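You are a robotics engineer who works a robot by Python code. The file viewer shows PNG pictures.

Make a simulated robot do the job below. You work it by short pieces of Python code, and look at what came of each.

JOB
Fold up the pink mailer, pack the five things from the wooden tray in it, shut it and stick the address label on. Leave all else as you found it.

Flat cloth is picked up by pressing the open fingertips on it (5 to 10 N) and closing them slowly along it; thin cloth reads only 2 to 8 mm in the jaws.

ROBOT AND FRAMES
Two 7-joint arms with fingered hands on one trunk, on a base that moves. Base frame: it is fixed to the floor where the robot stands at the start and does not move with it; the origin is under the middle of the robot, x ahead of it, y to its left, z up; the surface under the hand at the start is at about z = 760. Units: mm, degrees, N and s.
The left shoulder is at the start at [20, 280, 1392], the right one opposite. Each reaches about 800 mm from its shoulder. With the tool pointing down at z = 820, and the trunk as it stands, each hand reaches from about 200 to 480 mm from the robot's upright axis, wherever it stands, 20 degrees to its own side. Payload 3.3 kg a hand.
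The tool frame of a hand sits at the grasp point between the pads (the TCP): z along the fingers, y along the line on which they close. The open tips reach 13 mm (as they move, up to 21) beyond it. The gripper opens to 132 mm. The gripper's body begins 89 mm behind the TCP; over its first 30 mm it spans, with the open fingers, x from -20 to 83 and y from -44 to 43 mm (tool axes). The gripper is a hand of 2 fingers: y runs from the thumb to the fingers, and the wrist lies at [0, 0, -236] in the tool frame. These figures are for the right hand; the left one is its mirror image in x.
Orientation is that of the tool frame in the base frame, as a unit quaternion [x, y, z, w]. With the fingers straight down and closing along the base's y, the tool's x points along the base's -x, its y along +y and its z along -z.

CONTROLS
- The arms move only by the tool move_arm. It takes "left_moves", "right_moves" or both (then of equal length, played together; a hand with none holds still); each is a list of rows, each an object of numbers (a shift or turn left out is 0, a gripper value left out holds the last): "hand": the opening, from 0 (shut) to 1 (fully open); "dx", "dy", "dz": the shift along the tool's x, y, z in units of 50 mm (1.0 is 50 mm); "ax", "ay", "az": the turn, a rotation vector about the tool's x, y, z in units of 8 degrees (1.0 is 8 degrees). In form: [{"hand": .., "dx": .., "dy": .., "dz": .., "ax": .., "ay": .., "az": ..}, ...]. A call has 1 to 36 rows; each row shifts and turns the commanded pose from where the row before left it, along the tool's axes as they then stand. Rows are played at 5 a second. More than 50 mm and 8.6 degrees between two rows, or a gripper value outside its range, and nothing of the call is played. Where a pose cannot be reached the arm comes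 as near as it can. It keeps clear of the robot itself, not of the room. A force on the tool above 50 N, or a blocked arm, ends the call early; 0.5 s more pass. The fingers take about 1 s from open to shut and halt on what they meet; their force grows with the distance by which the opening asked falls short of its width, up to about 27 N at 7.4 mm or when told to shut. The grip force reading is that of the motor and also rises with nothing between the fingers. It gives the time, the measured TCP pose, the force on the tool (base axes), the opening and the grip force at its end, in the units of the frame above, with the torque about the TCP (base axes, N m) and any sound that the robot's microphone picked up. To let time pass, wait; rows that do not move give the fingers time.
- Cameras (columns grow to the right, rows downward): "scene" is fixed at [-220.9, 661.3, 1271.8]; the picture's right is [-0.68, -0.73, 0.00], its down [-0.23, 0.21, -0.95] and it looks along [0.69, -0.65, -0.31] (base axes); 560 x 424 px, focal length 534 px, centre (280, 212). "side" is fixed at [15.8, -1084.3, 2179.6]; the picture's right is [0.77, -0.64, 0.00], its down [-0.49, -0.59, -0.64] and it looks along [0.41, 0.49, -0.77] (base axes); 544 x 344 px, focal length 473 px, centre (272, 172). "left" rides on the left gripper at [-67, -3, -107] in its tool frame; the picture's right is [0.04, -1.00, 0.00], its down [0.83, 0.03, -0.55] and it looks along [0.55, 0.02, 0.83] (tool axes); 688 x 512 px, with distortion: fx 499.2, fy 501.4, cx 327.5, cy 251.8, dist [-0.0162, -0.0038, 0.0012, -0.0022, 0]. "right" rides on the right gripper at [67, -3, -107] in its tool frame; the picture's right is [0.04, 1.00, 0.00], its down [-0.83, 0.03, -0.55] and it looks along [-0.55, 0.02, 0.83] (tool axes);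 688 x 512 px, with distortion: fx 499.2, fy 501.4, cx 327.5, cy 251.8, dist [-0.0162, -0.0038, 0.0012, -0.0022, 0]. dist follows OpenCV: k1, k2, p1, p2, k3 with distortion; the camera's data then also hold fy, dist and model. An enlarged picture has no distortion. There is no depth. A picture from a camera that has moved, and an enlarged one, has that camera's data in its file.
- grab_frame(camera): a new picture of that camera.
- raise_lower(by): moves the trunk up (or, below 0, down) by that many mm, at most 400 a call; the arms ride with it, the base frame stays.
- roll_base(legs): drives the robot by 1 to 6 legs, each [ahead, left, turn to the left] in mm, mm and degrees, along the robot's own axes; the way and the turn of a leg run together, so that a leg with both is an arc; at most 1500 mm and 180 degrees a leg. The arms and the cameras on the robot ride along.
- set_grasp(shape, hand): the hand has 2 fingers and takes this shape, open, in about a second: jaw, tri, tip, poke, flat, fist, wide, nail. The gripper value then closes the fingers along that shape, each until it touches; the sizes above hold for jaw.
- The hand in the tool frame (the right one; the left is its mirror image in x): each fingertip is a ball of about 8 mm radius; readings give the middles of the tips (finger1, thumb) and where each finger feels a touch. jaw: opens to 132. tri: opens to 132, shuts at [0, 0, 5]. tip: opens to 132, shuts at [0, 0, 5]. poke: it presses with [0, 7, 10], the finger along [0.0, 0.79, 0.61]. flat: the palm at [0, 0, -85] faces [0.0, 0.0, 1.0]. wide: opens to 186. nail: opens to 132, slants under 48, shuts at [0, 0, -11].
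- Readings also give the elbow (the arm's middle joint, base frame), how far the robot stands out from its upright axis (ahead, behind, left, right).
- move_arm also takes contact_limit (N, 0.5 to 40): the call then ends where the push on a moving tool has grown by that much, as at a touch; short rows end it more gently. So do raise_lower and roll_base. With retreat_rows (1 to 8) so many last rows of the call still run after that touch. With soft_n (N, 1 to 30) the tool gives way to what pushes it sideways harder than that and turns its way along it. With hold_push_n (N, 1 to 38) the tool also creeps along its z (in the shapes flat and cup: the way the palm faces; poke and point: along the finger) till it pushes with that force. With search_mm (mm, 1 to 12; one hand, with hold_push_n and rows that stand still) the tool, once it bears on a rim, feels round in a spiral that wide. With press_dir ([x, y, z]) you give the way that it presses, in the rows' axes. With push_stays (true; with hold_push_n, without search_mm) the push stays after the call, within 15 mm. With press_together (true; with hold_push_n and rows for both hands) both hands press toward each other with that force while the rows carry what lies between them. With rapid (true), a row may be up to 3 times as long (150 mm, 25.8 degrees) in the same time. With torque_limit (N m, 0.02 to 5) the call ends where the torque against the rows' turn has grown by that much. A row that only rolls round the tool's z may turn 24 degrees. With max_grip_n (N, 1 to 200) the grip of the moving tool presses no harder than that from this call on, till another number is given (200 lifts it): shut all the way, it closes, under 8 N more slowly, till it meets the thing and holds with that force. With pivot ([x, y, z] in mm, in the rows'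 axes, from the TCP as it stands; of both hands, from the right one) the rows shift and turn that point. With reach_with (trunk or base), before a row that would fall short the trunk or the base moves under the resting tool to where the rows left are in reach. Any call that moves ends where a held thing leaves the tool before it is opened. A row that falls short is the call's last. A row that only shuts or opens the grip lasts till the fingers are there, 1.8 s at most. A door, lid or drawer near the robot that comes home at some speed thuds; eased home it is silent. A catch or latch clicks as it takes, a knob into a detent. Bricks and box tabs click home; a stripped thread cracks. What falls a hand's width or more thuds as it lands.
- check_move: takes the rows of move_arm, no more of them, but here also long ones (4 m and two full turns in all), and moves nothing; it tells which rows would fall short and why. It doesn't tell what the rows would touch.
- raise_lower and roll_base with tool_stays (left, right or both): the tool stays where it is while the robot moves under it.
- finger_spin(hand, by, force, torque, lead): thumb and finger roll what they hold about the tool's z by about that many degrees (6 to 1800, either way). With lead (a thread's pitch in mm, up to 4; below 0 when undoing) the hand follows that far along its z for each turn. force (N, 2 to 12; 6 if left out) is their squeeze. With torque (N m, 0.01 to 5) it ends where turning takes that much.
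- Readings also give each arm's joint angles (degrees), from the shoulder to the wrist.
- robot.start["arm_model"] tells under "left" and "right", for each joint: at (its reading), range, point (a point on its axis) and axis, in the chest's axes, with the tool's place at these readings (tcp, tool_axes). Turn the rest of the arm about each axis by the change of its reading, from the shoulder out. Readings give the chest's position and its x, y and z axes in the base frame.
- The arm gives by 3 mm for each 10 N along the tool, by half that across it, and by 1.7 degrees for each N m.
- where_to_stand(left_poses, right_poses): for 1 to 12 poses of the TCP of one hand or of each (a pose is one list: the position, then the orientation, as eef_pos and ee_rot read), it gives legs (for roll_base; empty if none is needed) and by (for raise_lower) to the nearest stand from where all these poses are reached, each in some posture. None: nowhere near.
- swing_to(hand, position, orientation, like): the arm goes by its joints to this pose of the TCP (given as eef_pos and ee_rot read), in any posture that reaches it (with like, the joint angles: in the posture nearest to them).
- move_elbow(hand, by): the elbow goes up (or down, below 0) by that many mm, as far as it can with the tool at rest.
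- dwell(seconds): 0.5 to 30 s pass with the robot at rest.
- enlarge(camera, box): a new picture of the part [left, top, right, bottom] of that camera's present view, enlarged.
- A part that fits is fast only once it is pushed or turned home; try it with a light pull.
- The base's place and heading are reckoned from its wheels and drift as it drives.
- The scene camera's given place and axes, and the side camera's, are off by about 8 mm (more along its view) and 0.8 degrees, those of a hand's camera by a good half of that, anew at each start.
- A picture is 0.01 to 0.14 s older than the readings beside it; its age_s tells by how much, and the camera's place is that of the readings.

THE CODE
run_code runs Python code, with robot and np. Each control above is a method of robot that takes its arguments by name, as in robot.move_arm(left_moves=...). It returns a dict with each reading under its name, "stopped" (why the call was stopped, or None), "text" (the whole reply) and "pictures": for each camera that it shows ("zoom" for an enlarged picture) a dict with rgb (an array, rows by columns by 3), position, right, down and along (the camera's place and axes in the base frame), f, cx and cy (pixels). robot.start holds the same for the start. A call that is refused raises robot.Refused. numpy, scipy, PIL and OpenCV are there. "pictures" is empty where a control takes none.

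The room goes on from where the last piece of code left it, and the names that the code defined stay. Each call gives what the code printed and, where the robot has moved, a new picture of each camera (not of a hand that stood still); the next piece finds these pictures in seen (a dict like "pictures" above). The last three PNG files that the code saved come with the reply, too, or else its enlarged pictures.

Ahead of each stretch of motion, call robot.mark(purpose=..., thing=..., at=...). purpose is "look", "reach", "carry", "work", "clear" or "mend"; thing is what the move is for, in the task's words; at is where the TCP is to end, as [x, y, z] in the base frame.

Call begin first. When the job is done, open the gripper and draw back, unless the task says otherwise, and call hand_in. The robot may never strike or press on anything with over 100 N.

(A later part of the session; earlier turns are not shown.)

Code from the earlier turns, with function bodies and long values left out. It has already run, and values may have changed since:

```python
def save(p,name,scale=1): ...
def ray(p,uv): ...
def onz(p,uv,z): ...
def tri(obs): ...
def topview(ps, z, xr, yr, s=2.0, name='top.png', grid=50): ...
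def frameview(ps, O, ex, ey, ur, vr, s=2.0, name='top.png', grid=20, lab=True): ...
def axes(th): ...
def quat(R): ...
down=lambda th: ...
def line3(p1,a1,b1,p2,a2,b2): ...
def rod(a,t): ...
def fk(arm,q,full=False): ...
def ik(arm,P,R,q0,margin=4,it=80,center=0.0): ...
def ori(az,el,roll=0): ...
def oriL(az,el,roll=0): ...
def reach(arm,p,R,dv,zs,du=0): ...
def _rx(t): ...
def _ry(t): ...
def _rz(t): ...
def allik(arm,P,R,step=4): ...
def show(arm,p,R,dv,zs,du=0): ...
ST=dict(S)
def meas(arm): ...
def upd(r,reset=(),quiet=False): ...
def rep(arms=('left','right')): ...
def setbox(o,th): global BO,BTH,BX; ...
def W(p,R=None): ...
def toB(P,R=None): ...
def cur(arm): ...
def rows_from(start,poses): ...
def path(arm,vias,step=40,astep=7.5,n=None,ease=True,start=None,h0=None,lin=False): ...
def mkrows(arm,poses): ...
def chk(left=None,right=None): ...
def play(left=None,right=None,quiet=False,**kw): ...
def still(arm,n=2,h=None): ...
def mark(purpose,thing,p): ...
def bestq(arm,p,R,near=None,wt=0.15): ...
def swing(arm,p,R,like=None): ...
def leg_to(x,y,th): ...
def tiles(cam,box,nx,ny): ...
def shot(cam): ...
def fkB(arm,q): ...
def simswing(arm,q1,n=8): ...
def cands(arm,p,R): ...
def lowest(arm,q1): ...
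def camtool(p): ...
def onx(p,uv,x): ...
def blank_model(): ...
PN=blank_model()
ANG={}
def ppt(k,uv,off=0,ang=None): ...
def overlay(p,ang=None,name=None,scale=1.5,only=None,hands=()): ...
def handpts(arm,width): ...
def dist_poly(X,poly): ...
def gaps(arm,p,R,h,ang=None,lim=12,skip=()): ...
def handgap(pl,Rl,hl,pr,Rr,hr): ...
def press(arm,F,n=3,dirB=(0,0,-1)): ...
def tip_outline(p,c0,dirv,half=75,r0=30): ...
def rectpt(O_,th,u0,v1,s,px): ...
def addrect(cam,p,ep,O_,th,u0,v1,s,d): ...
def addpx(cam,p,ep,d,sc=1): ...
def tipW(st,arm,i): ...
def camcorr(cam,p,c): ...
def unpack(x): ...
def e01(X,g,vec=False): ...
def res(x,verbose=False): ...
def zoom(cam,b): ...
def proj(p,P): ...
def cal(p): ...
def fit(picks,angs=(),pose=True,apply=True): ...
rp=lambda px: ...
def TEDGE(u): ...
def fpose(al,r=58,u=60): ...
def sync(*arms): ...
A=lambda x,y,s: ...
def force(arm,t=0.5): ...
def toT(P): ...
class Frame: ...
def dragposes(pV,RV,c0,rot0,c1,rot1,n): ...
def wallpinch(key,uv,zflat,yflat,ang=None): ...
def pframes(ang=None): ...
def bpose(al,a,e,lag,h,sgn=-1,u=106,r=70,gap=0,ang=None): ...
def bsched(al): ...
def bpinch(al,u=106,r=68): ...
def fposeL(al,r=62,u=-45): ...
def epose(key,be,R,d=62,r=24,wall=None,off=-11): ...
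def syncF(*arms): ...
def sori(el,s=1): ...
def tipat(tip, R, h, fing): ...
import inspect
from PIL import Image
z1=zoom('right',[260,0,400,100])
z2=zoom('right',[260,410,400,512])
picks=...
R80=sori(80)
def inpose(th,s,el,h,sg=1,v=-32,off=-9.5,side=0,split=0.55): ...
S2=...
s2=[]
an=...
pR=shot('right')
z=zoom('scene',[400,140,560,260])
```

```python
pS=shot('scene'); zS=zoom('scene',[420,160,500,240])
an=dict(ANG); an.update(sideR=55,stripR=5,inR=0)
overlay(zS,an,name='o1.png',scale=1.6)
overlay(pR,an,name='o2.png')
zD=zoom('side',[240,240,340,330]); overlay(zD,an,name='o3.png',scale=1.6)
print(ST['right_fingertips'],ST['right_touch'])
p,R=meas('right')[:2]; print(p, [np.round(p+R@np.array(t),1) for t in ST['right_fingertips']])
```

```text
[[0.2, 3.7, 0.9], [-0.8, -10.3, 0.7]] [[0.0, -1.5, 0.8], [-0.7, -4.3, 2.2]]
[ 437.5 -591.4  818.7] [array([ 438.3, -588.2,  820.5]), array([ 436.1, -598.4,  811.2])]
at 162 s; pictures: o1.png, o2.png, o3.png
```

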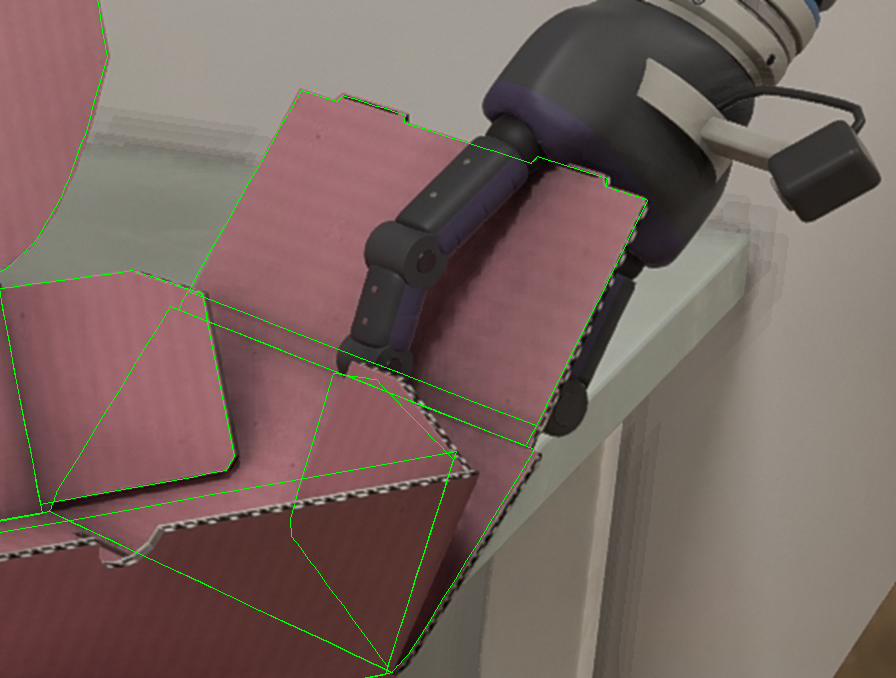

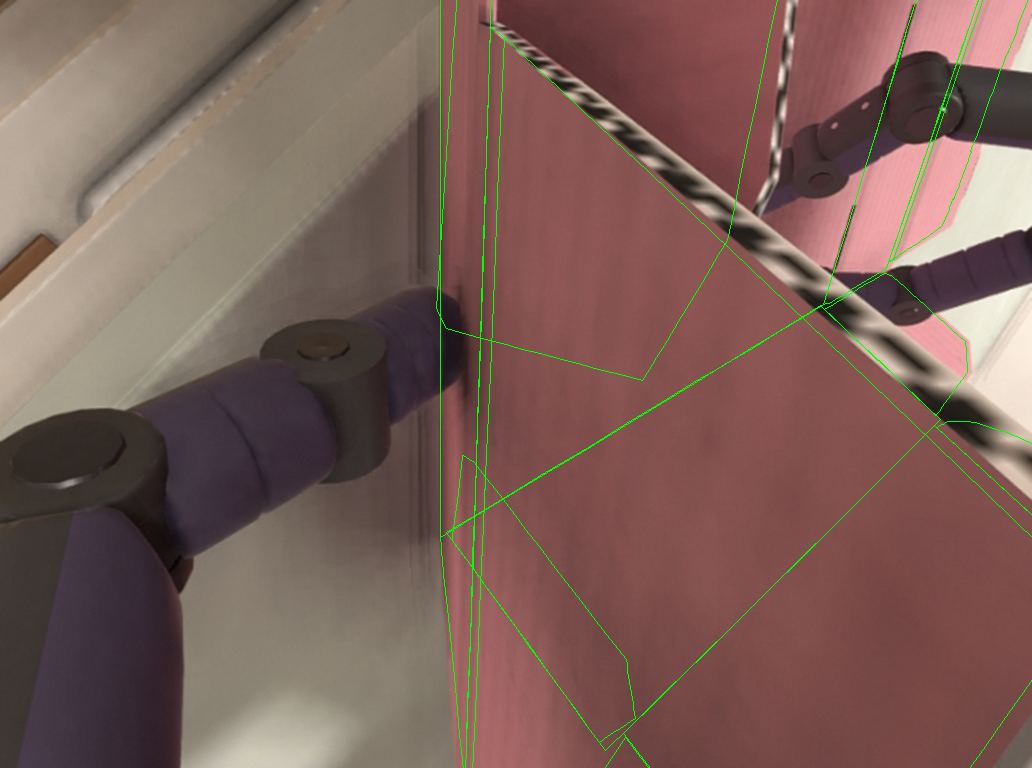

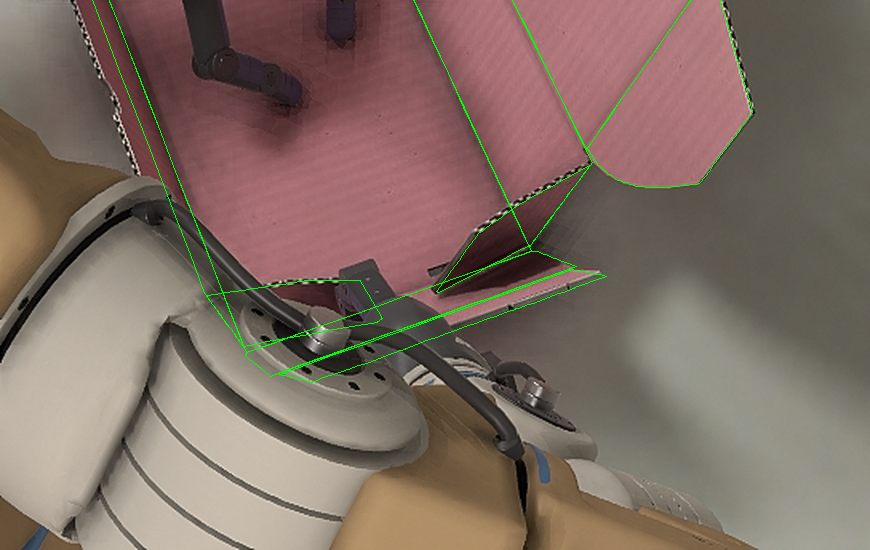

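```python
def thumb_side(sig,r,v,sg=1,off=9.5):
    a=np.radians(sig)
    return np.array([sg*(128.5+r*np.cos(a)+off*np.sin(a)), v, r*np.sin(a)-off*np.cos(a)])
S4=[(55,72,46,.15,-25),(58,73,43,.28,-13),(63,72,39,.44,-3),(70,69,34,.6,1),(77,66,29,.75,2),(83,63,24,.85,2),(88,61,20,.88,2),(90,60,17,.88,2)]
s4=[]
Lp,LR=cur('left')[:2]
for sig,r_,el,h,v in S4:
    R=sori(el); tip=thumb_side(sig,r_,v); p=tipat(tip,R,h,-1); s4.append((p,R,h))
    out=[]
    for th in (12,33):
        an=dict(ANG); an.update(sideR=sig,stripR=th,inR=0)
        out.append(gaps('right',p,R,h,an))
    print(sig,np.round(p),out, handgap(Lp,LR,0.25,p,R,h))
chk(right=s4)
```

```text
55 [168. -25.  70.] [{'feR': (-3.1, 'f2.5'), 'sideR': (-0.2, 't2.5'), 'stripR': (1.6, 't2.5'), 'inR': (2.7, 'f0.1')}, {'feR': (-3.1, 'f2.5'), 'sideR': (-0.2, 't2.5'), 'stripR': (1.6, 't2.5'), 'inR': (-8.2, 'f0.3')}] (147.0, 't1.3', 'f2.5')
58 [161. -13.  80.] [{'sideR': (-0.1, 't2.5'), 'stripR': (1.1, 't2.5'), 'inR': (6.5, 't2.5')}, {'sideR': (-0.1, 't2.5'), 'stripR': (1.1, 't2.5'), 'inR': (-7.8, 'f0.4')}] (141.2, 't0.5', 'f2.5')
63 [150.  -3.  92.] [{'sideR': (-0.1, 't2.5'), 'stripR': (1.7, 't2.5'), 'inR': (7.3, 't2.4')}, {'sideR': (-0.1, 't2.5'), 'stripR': (1.7, 't2.5'), 'inR': (1.0, 'f1.1')}] (124.2, 'cam', 'f2.5')
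70 [138.   1. 104.] [{'sideR': (0.0, 't2.5'), 'stripR': (3.6, 't2.5'), 'inR': (9.2, 't2.4')}, {'sideR': (0.0, 't2.5'), 'stripR': (3.6, 't2.5'), 'inR': (1.4, 'f1.4')}] (106.3, 'cam', 'f2.5')
77 [129.   2. 115.] [{'sideR': (0.1, 't2.5'), 'stripR': (5.9, 't2.5'), 'inR': (11.5, 't2.4')}, {'sideR': (0.1, 't2.5'), 'stripR': (5.9, 't2.5'), 'inR': (9.7, 'f2.2')}] (96.6, 'cam', 'f2.5')
83 [124.   2. 122.] [{'sideR': (0.2, 't2.5'), 'stripR': (8.3, 't2.4')}, {'sideR': (0.2, 't2.5'), 'stripR': (8.3, 't2.4')}] (96.6, 'cam', 'f2.5')
88 [122.   2. 125.] [{'sideR': (0.2, 't2.5'), 'stripR': (10.2, 't2.5')}, {'sideR': (0.2, 't2.5'), 'stripR': (10.2, 't2.5')}] (99.9, 'cam', 'f2.5')
90 [123.   2. 125.] [{'sideR': (0.3, 't2.5'), 'stripR': (11.1, 't2.5')}, {'sideR': (0.3, 't2.5'), 'stripR': (11.1, 't2.5')}] (104.6, 'cam', 'f2.5')
right_moves 8 every row is in reach
right fingertips at the last pose, as now bent (base frame): [[485.0, -557.0, 891.0], [483.0, -561.0, 878.0]]
at 162 s; pictures: scene, side
```

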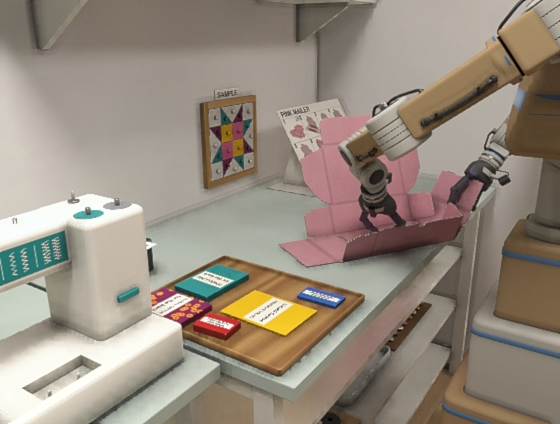

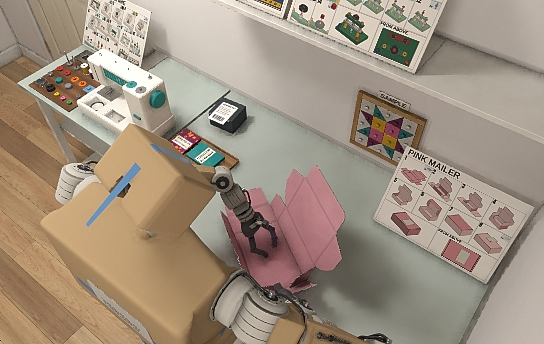

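```python
mark('work','raise the right side wall of the pink mailer',s4[-1][0])
r=play(right=s4)
rep()
print(ST.get('right_touch'), ST['right_moment'], ST['right_fingertips'])
pR=shot('right'); zS=zoom('scene',[390,140,500,250])
an=dict(ANG); an.update(sideR=90,stripR=25,inR=0)
overlay(pR,an,name='o1.png'); overlay(zS,an,name='o2.png',scale=1.6)
```

```text
right joints allow a turn about the tool's z of: [130.0, -220.0]
left t 164.1 box [-19.   10.5  14.3] cmd-meas [-0.3 -0.2  0.1] ang 0.4 F [-1.9 -0.4 20.4] w 32.9 g 0.1 q [ 53   8 -82  59 -46  -4 126]
right t 164.1 box [124.3   3.6 124.4] cmd-meas [-0.9 -1.6  0.5] ang 0.4 F [ 1.9  0.7 -1.4] w 121.8 g 0.0 q [  38   59 -109  112   30    5   40]
[None, [-0.2, -78.0, 5.7]] [-0.11, 0.01, 0.0] [[1.1, 65.2, 6.4], [0.6, -82.0, 0.0]]
at 165 s; pictures: scene, right, side, o1.png, o2.png
```

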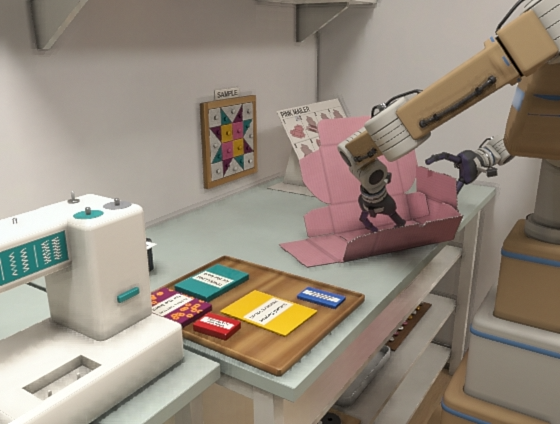

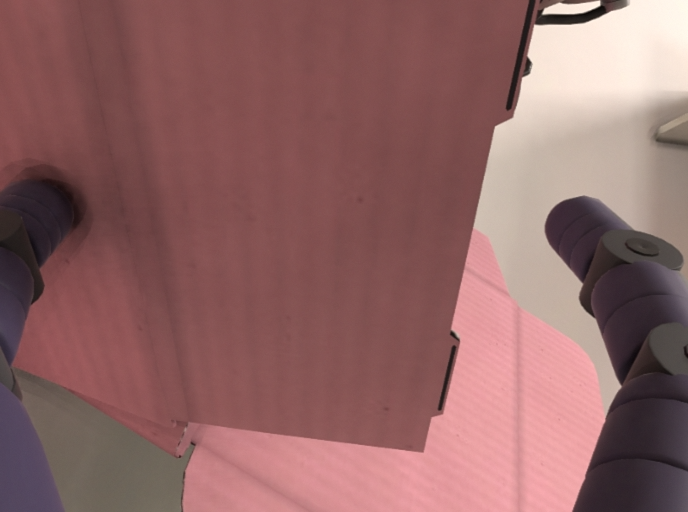

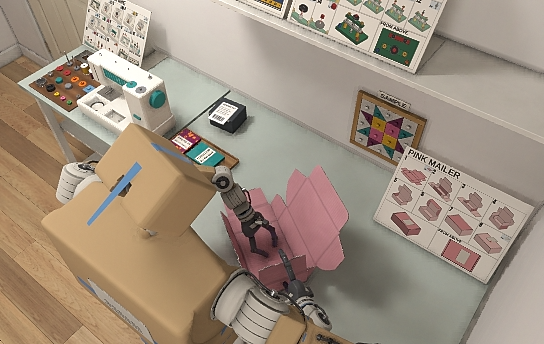

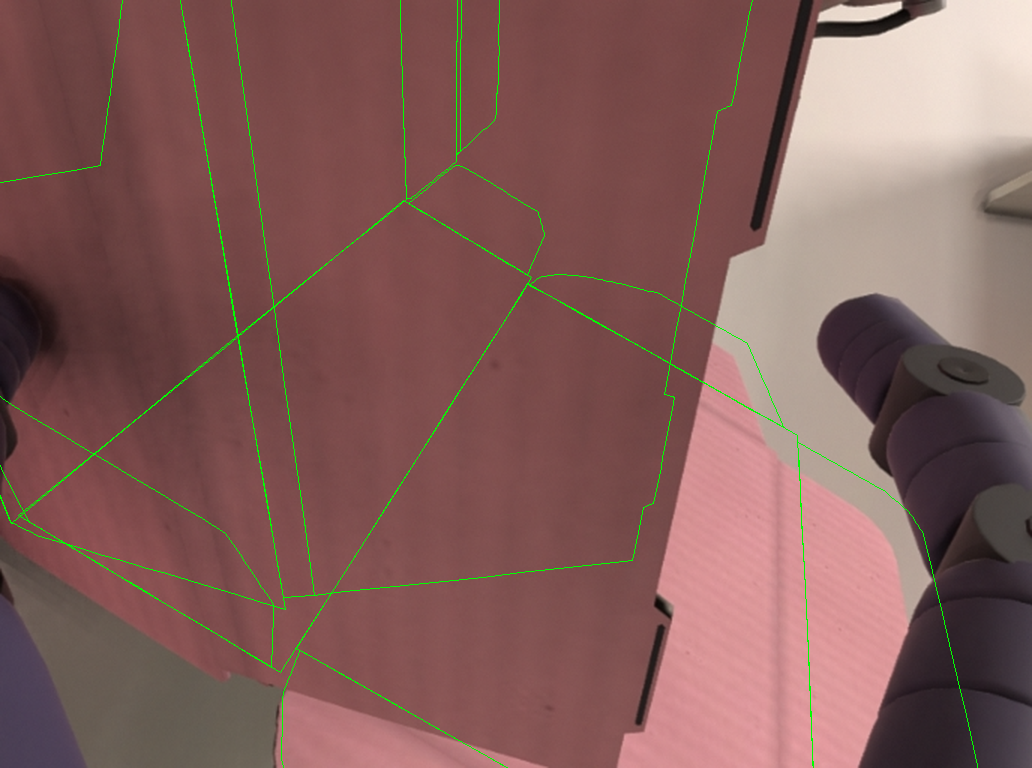

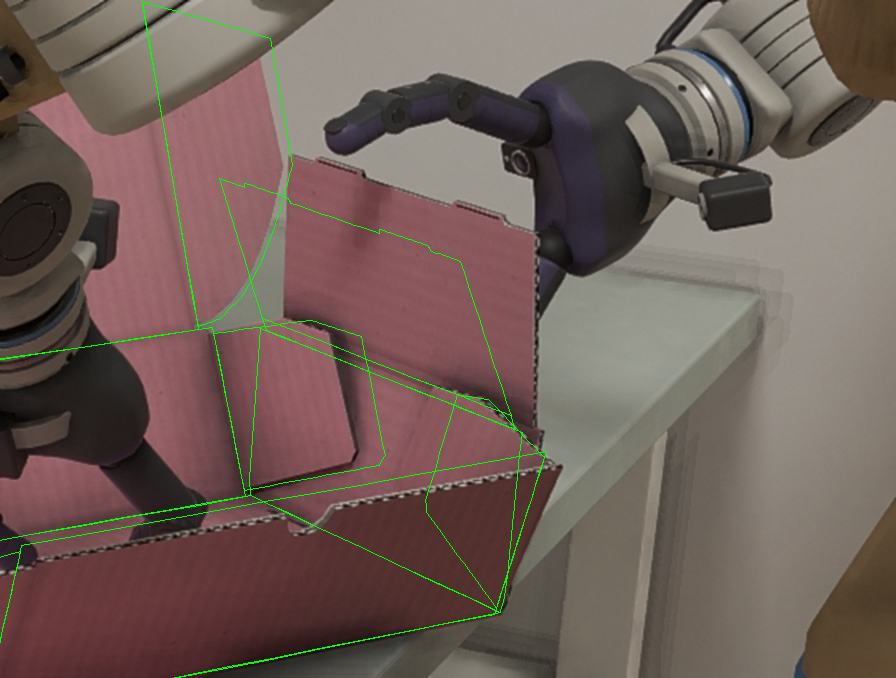

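```python
print({k:PN[k][3] for k in ['front','feR','beR','back']})
picks=[(zS,A(291,156,1.6),'inR',(289.1,76)),(zS,A(538,234,1.6),'inR',(289.1,-76)),(zS,A(284,320,1.6),'stripR',(211,79)),(pR,(424,451),'inR',(289.1,76),-1.8),(pR,(494,125),'inR',(289.1,-28),-1.8),(pR,(451,331),'inR',(289.1,28),-1.8),(pR,(177,457),'sideR',(207.3,83),-1.8),
       (zS,A(560,465,1.6),'front',(125.7,-159.8)),(zS,A(214,332,1.6),'back',(125.7,159.8))]
ANG.update(sideR=80,stripR=10,inR=0)
fit(picks,angs=('sideR','stripR','front','back'),pose=False,apply=True)
overlay(pR,name='o1.png'); overlay(zS,name='o2.png',scale=1.6)
print(ST['text'])
```

```text
{'front': [(-125.7, -81), (125.7, -81), (125.7, -159.8), (-125.7, -159.8)], 'feR': [(125.7, -84), (198, -84), (202, -88), (202, -141), (178, -153), (125.7, -157)], 'beR': [(125.7, 84), (198, 84), (202, 88), (202, 141), (178, 153), (125.7, 157)], 'back': [(-125.7, 81), (125.7, 81), (125.7, 159.8), (-125.7, 159.8)]}
shift [ 0. -0. -0.] {'sideR': 80.9, 'stripR': 17.7, 'front': 68.9, 'back': 65.0} res [3.3 3.9 1.7 4.1 1.3 3.7 7.2 0.7 2.1]
time: 164.1
left_eef_pos: [535.1, -427.2, 776.9]
left_ee_rot: [0.57, 0.762, -0.182, 0.246]
left_contact_force: [0.2, 1.9, 20.4]
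left_still pressing with: 20
left_moment: [-0.13, 0.13, 0.03]
left_width: 32.9
left_grasp_force: 0.1
left_shape: jaw
left_fingertips: [[-0.5, 25.0, 5.8], [0.0, -25.4, 4.7]]
left_touch: [[5.0, 24.7, 14.1], [4.7, -28.5, 13.7]]
left_joint angles: [53.1, 8.5, -81.6, 59.2, -46.1, -4.5, 126.2]
left_elbow: [325.0, -154.1, 1098.1]
right_eef_pos: [484.0, -561.2, 887.0]
right_ee_rot: [0.127, 0.795, 0.586, 0.091]
right_contact_force: [0.1, -2.0, -1.4]
right_moment: [-0.11, 0.01, 0.0]
right_width: 121.8
right_grasp_force: 0.0
right_shape: jaw
right_fingertips: [[1.1, 65.2, 6.4], [0.6, -82.0, 0.0]]
right_touch: [-, [-0.2, -78.0, 5.7]]
right_joint angles: [37.9, 59.1, -109.4, 112.1, 30.5, 5.4, 40.3]
right_elbow: [391.3, -971.7, 1129.6]
right joints allow a turn about the tool's z of: [130.0, -220.0]
trunk travel left (down, up): [-553.0, 208.0]
robot x, y, heading: [152.1, -506.1, 14.5]
stands out: [454.0, 284.0, 363.0, 588.0]
chest position: [153.6, -504.5, 1271.4]
chest axes: [[0.9687, 0.2479, -0.0118], [-0.2479, 0.9688, 0.0014], [0.0118, 0.0016, 0.9999]]
at 165 s; pictures: o1.png, o2.png
```

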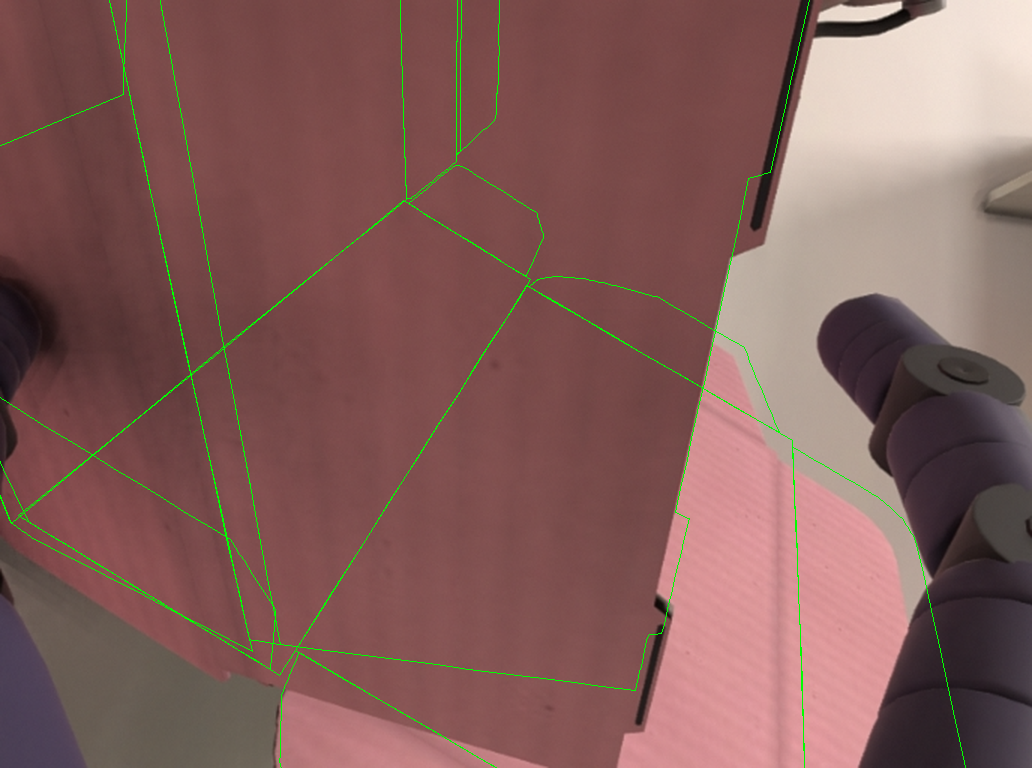

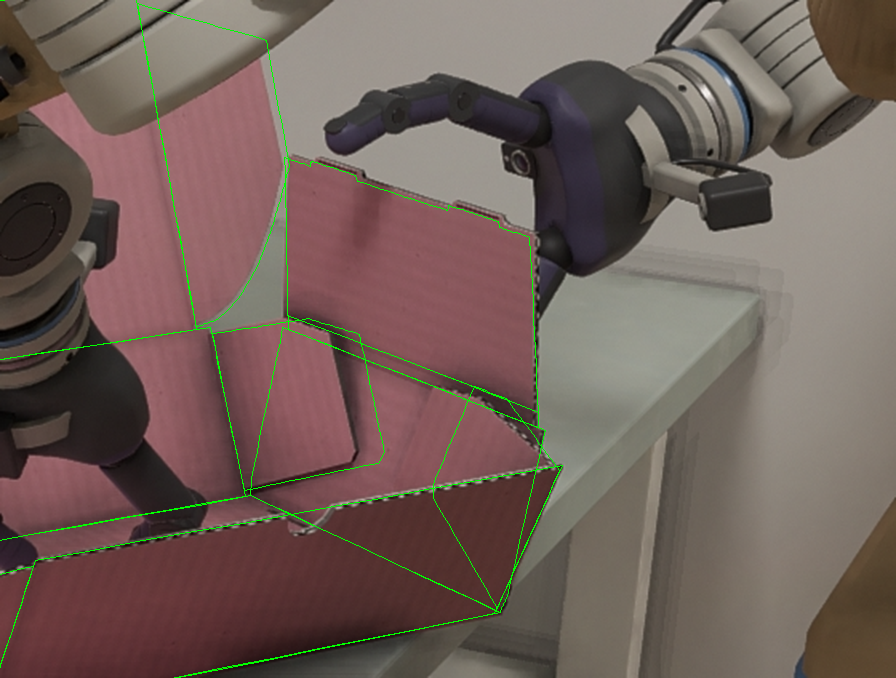

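```python
fit(picks,angs=('sideR','stripR','front','back'),pose=True,apply=False)
def twotip(f1,th,sg=1,v=2):
    # f1, th: (u,w) for the right side; returns pose
    d=np.array(f1,float)-np.array(th,float); L=np.linalg.norm(d)
    el=np.degrees(np.arctan2(-d[0],d[1])); h=max(0.0,(L-16.6)/132)
    R=sori(el,sg); tip=np.array([sg*th[0],v,th[1]])
    return tipat(tip,R,h,-1),R,h,el
def f1on(theta,s=60,sig=90,off=-9.5):
    an=dict(ANG); an.update(sideR=sig,stripR=theta*.55,inR=theta*.45)
    q=ppt('inR',(214.2+s,0),off,an); return (q[0],q[2]),an
s5=[]
for th_,wt,ut in [(20,58,130),(30,58,130),(42,58,131),(54,57,132),(66,56,133),(78,54,133),(90,51,133),(101,47,133),(112,42,133),(123,37,133),(135,31,134),(148,26,135),(162,22,136),(176,22,137)]:
    f1,an=f1on(th_)
    p,R,h,el=twotip(f1,(ut,wt))
    s5.append((p,R,h))
    print(th_,np.round(f1),np.round(p),round(el),round(h,2),gaps('right',p,R,h,an,skip=('sideR',)),handgap(Lp,LR,0.25,p,R,h), bestq('right',p,R) if th_ in (20,90,135,176) else '')
```

```text
shift [ 1.4 -2.1  0.6] {'sideR': 81.4, 'stripR': 17.6, 'front': 70.4, 'back': 64.2} res [3.1 2.7 2.2 3.3 1.7 3.2 7.5 2.4 1.7]
20 [116. 144.] [128.   2. 102.] 9 0.54 {'stripR': (10.8, 't2.5'), 'inR': (0.2, 'f2.5')} (114.4, 'cam', 'f2.5') (array([-17.,  31., -13.,  97., -37.,  20.,   8.]), 47, array([ 551., -130.,  259.]))
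30 [105. 141.] [122.   2. 101.] 17 0.53 {'stripR': (10.8, 't2.5'), 'inR': (0.2, 'f2.5')} (103.7, 'cam', 'f2.5') 
42 [ 93. 135.] [116.   2.  99.] 26 0.53 {'stripR': (10.8, 't2.4'), 'inR': (0.3, 'f2.5')} (92.0, 'cam', 'f2.5') 
54 [ 82. 127.] [111.   2.  95.] 36 0.52 {'stripR': (11.4, 't2.4'), 'inR': (0.3, 'f2.5')} (82.6, 'cam', 'f2.5') 
66 [ 73. 116.] [107.   2.  90.] 45 0.52 {'stripR': (11.8, 't2.3'), 'inR': (0.3, 'f2.5')} (76.6, 'cam', 'f2.5') 
78 [ 67. 105.] [103.   2.  83.] 52 0.5 {'inR': (0.3, 'f2.5')} (74.2, 'cam', 'f2.3') 
90 [63. 92.] [101.   2.  76.] 60 0.49 {'inR': (0.3, 'f2.5')} (70.3, 'cam', 'f1.3') (array([ 38.,  39., -66., 116., -56., -40.,  76.]), 28, array([457.,  56., 323.]))
101 [62. 80.] [100.   2.  68.] 65 0.47 {'inR': (0.3, 'f2.5')} (64.7, 'cam', 'f0.5') 
112 [63. 67.] [100.   2.  59.] 70 0.44 {'inR': (0.3, 'f2.5')} (62.3, 'cam', 'f0.5') 
123 [67. 56.] [101.   2.  51.] 74 0.4 {'beR': (10.2, 't2.3'), 'inR': (0.4, 'f2.5')} (63.3, 'cam', 'f0.5') 
135 [73. 44.] [104.   2.  42.] 78 0.35 {'feR': (9.9, 't2.3'), 'beR': (7.8, 't2.2'), 'inR': (0.4, 'f2.5')} (65.9, 't2.3', 'f2.5') (array([  80.,   18., -119.,  104.,  -49.,  -22.,  112.]), 28, array([311., 106., 441.]))
148 [82. 33.] [109.   2.  34.] 83 0.28 {'feR': (8.4, 't2.2'), 'beR': (6.6, 't2.1'), 'inR': (0.4, 'f2.5')} (68.8, 't2.1', 'f1.5') 
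162 [94. 24.] [115.   2.  28.] 88 0.19 {'feR': (7.5, 't2.2'), 'beR': (5.8, 't2.1'), 'inR': (0.4, 'f2.5')} (70.7, 't1.4', 'f0.5') 
176 [108.  18.] [122.   2.  25.] 98 0.1 {'base': (9.5, 'f2.5'), 'feR': (7.7, 't2.2'), 'beR': (6.0, 't2.1'), 'inR': (0.4, 'f2.5'), 'table': (11.5, 'f2.5')} (64.3, 'cam', 'palm') (array([  80.,    1., -122.,   82.,  -64.,   -3.,  116.]), 20, array([232.,  64., 439.]))
at 165 s; pictures: none, as the robot has not moved
```

```python
a=[]
for ut,el,h in [(132,12,.88),(127,7,.87),(125,4,.85)]:
    R=sori(el); a.append((tipat(np.array([ut,2,59.]),R,h,-1),R,h))
chk(right=a)
mark('work','raise the right side wall of the pink mailer',a[-1][0])
r=play(right=a)
rep()
def tipsB(arm):
    p,R=meas(arm)[:2]
    return [np.round(toB(p+R@np.array(t))[0] if isinstance(toB(p+R@np.array(t)),tuple) else toB(p+R@np.array(t)),1) for t in ST[arm+'_fingertips']]
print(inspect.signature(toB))
print(ST.get('right_touch'), ST['right_moment'], ST['right_fingertips'])
pR=shot('right'); zS=zoom('scene',[390,140,500,250])
an=dict(ANG); an.update(sideR=90)
overlay(pR,an,name='o1.png'); overlay(zS,an,name='o2.png',scale=1.6)
```

```text
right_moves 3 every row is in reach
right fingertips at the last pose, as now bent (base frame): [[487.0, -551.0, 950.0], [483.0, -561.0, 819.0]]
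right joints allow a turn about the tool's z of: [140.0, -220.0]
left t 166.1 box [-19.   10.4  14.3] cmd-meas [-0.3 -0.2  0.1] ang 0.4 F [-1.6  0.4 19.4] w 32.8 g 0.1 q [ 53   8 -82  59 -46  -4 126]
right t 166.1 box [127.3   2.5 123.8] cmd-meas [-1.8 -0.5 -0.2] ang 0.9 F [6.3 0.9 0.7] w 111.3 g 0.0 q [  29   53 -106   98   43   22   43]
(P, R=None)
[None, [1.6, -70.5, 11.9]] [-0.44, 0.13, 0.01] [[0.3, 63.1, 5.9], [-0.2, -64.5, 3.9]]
at 166 s; pictures: scene, right, side, o1.png, o2.png
```

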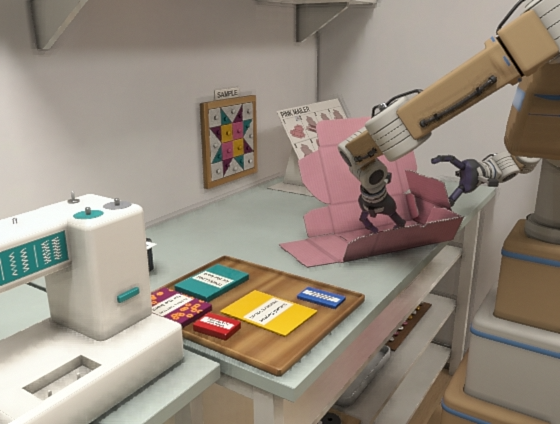

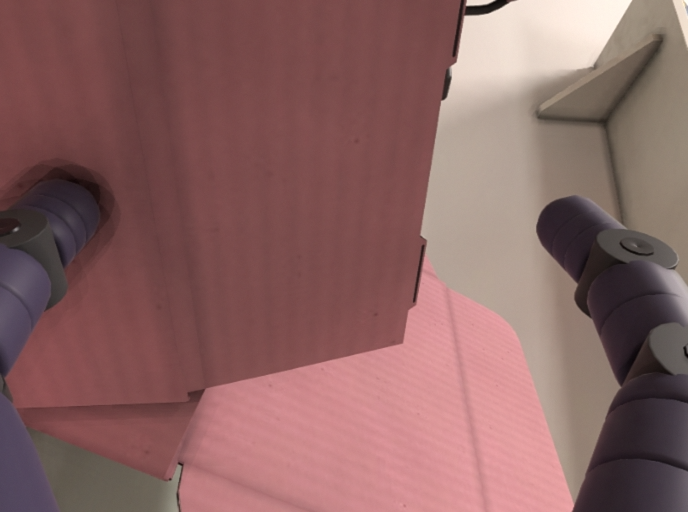

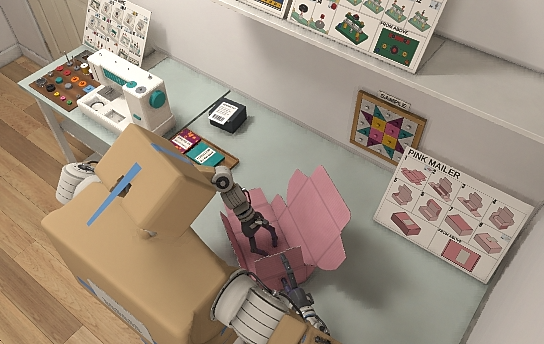

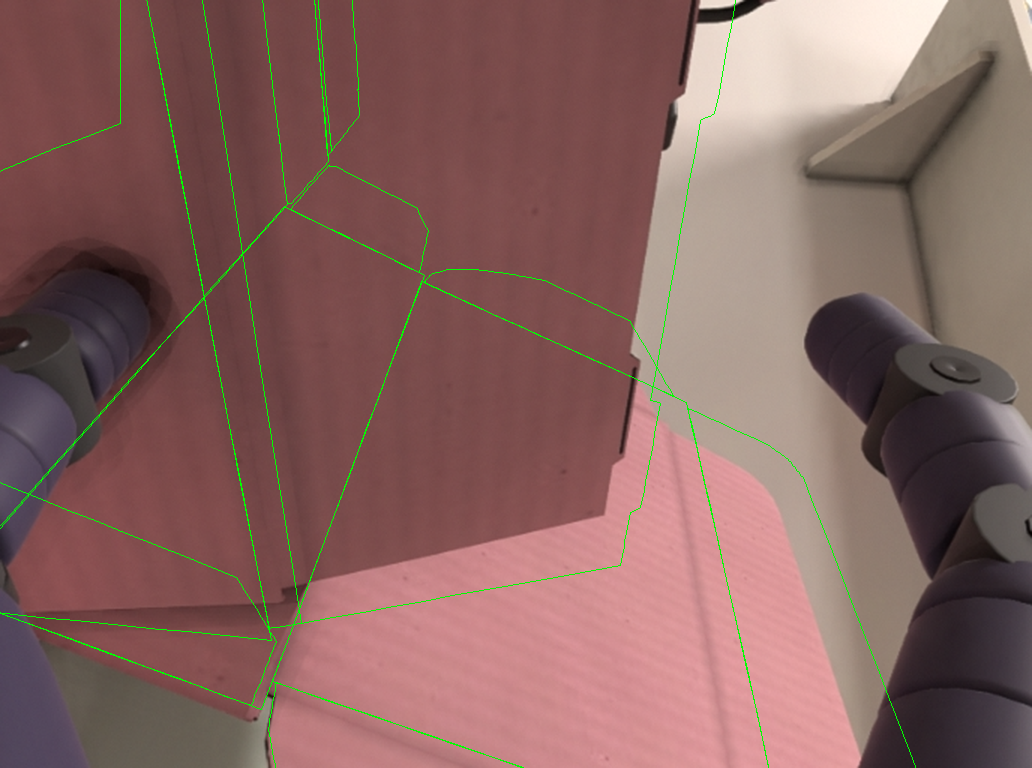

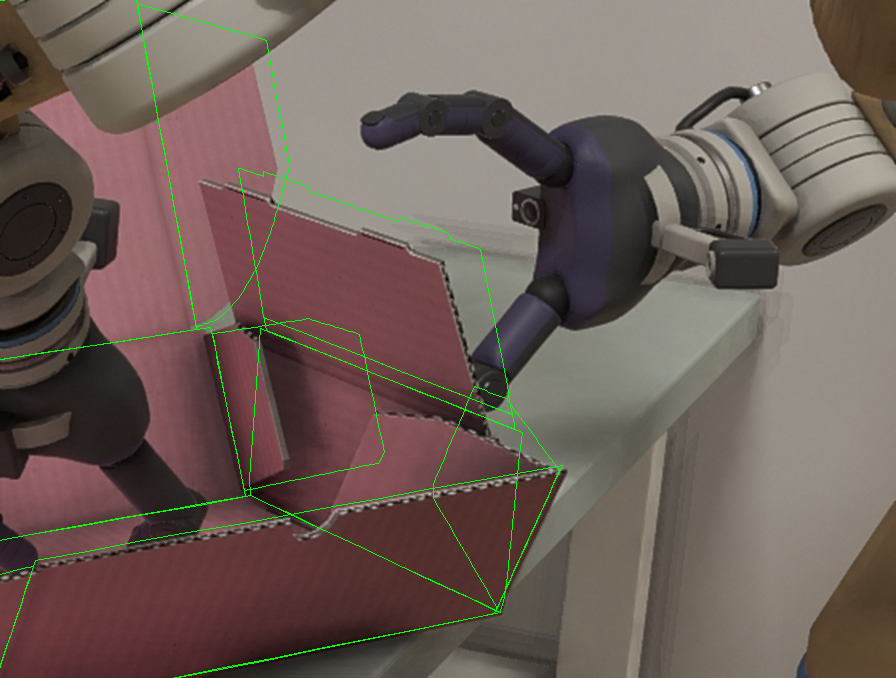

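```python
def tipsB(arm):
    p,R=meas(arm)[:2]
    return [np.round(toB(p+R@np.array(t)),1) for t in ST[arm+'_fingertips']]
b=[]
for ut,el,h in [(130,9,.72),(134,14,.58)]:
    R=sori(el); b.append((tipat(np.array([ut,2,59.]),R,h,-1),R,h))
for th_,wt,ut in [(33,58,136),(44,58,137),(55,57,137),(66,56,137),(78,54,137),(90,51,137)]:
    f1,an=f1on(th_)
    p,R,h,el=twotip(f1,(ut,wt)); b.append((p,R,h)); print(round(el),round(h,2))
mark('work','roll the right inner wall of the pink mailer over',b[-1][0])
r=play(right=b)
rep()
print(ST.get('right_touch'), ST['right_moment'], tipsB('right'))
pR=shot('right'); zS=zoom('scene',[390,140,500,250])
overlay(pR,an,name='o1.png'); overlay(zS,an,name='o2.png',scale=1.6)
```

```text
23 0.55
31 0.55
39 0.55
46 0.54
54 0.53
61 0.51
Traceback (most recent call last):
  File "code97", line 11, in <module>
    r=play(right=b)
Refused: row 3 steps farther than a row can; nothing moved
at 166 s; pictures: scene, side
```

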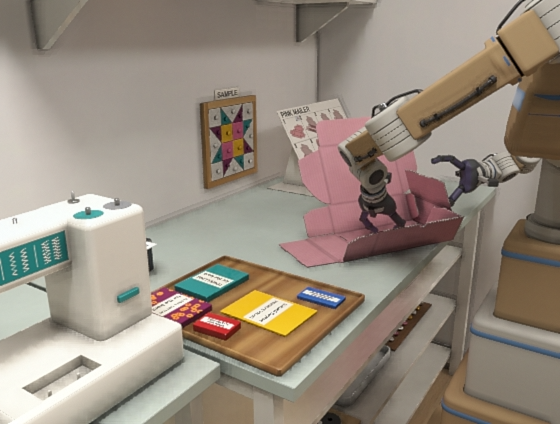

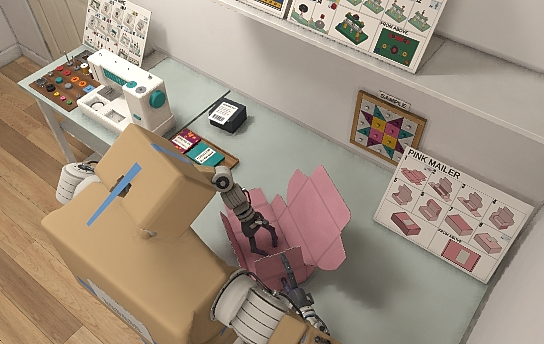

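```python
rep(('right',))
for i,(ut,el,h) in enumerate([(130,9.5,.72),(134,16,.58)]):
    R=sori(el); b[i]=(tipat(np.array([ut,2,59.]),R,h,-1),R,h)
mark('work','roll the right inner wall of the pink mailer over',b[-1][0])
r=play(right=b)
rep()
print(ST.get('right_touch'), ST['right_moment'], tipsB('right'))
pR=shot('right'); zS=zoom('scene',[390,140,500,250])
overlay(pR,an,name='o1.png'); overlay(zS,an,name='o2.png',scale=1.6)
```

```text
right t 166.1 box [127.3   2.5 123.8] cmd-meas [-1.8 -0.5 -0.2] ang 0.9 F [6.3 0.9 0.7] w 111.3 g 0.0 q [  29   53 -106   98   43   22   43]
right joints allow a turn about the tool's z of: [90.0, -270.0]
left t 168.0 box [-18.9  10.4  14.1] cmd-meas [-0.4 -0.1  0.3] ang 0.3 F [ 0.3  0.5 18.7] w 33.6 g 0.1 q [ 53   8 -82  59 -46  -4 126]
right t 168.0 box [97.1  3.7 81.3] cmd-meas [ 5.4 -1.7 -5.5] ang 0.9 F [-3.8  0.4 12.3] w 75.9 g 15.1 q [  68   39 -106  119  -36  -36   91]
[[-1.5, 51.4, 11.2], [-0.1, -37.0, 7.6]] [0.23, -0.15, 0.04] [array([ 50.5,   4.2, 102.4]), array([131.8,   3.8,  57.8])]
at 168 s; pictures: scene, right, side, o1.png, o2.png
```

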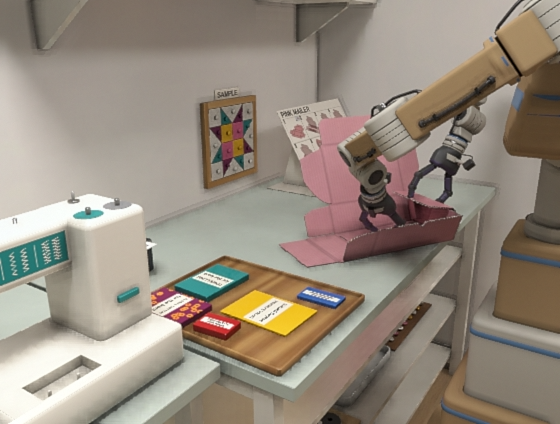

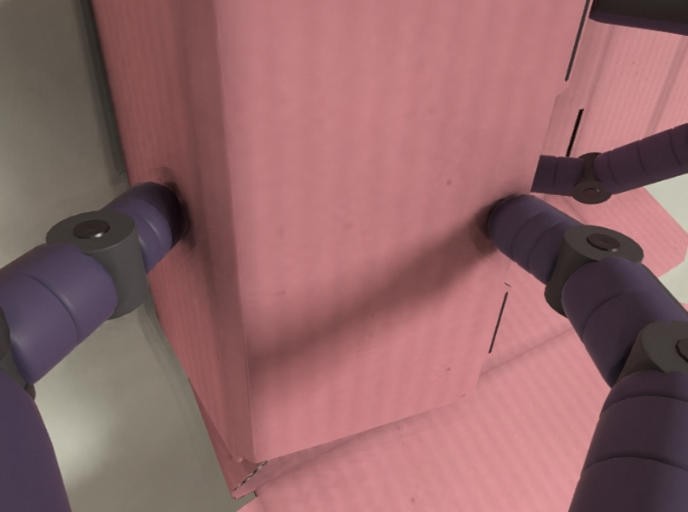

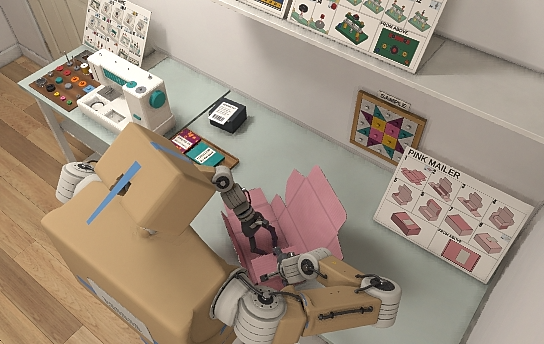

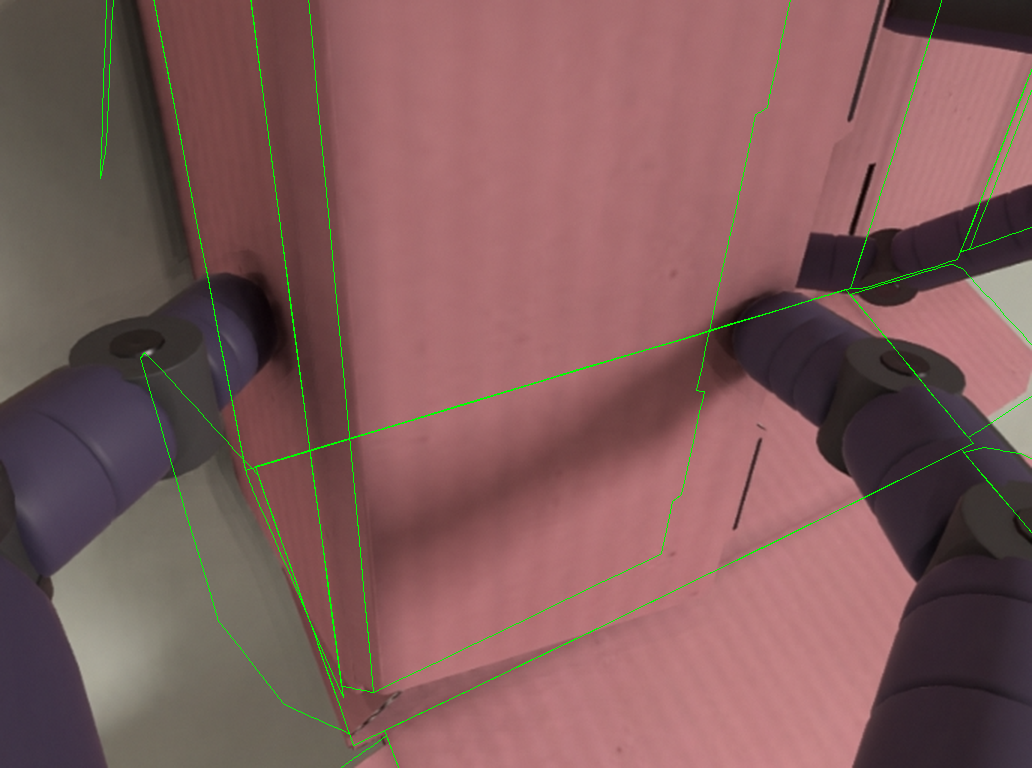

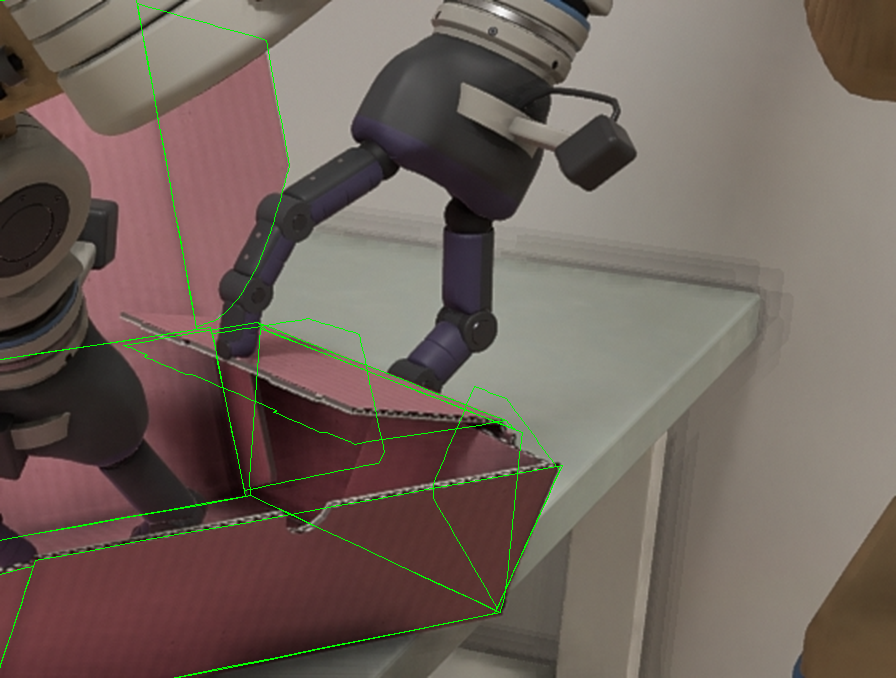

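```python
zS=zoom('scene',[400,180,470,235]); Image.fromarray(zS['rgb']).resize((zS['rgb'].shape[1]*2,zS['rgb'].shape[0]*2),Image.BICUBIC).save('z1.png')
z2=zoom('right',[190,400,330,510]); Image.fromarray(z2['rgb']).save('z2.png')
z3=zoom('side',[235,235,315,300]); Image.fromarray(z3['rgb']).resize((z3['rgb'].shape[1]*2,z3['rgb'].shape[0]*2),Image.BICUBIC).save('z3.png')
print(zS['rgb'].shape,z3['rgb'].shape)
```

```text
(424, 560, 3) (344, 544, 3)
at 168 s; pictures: z1.png, z2.png, z3.png
```

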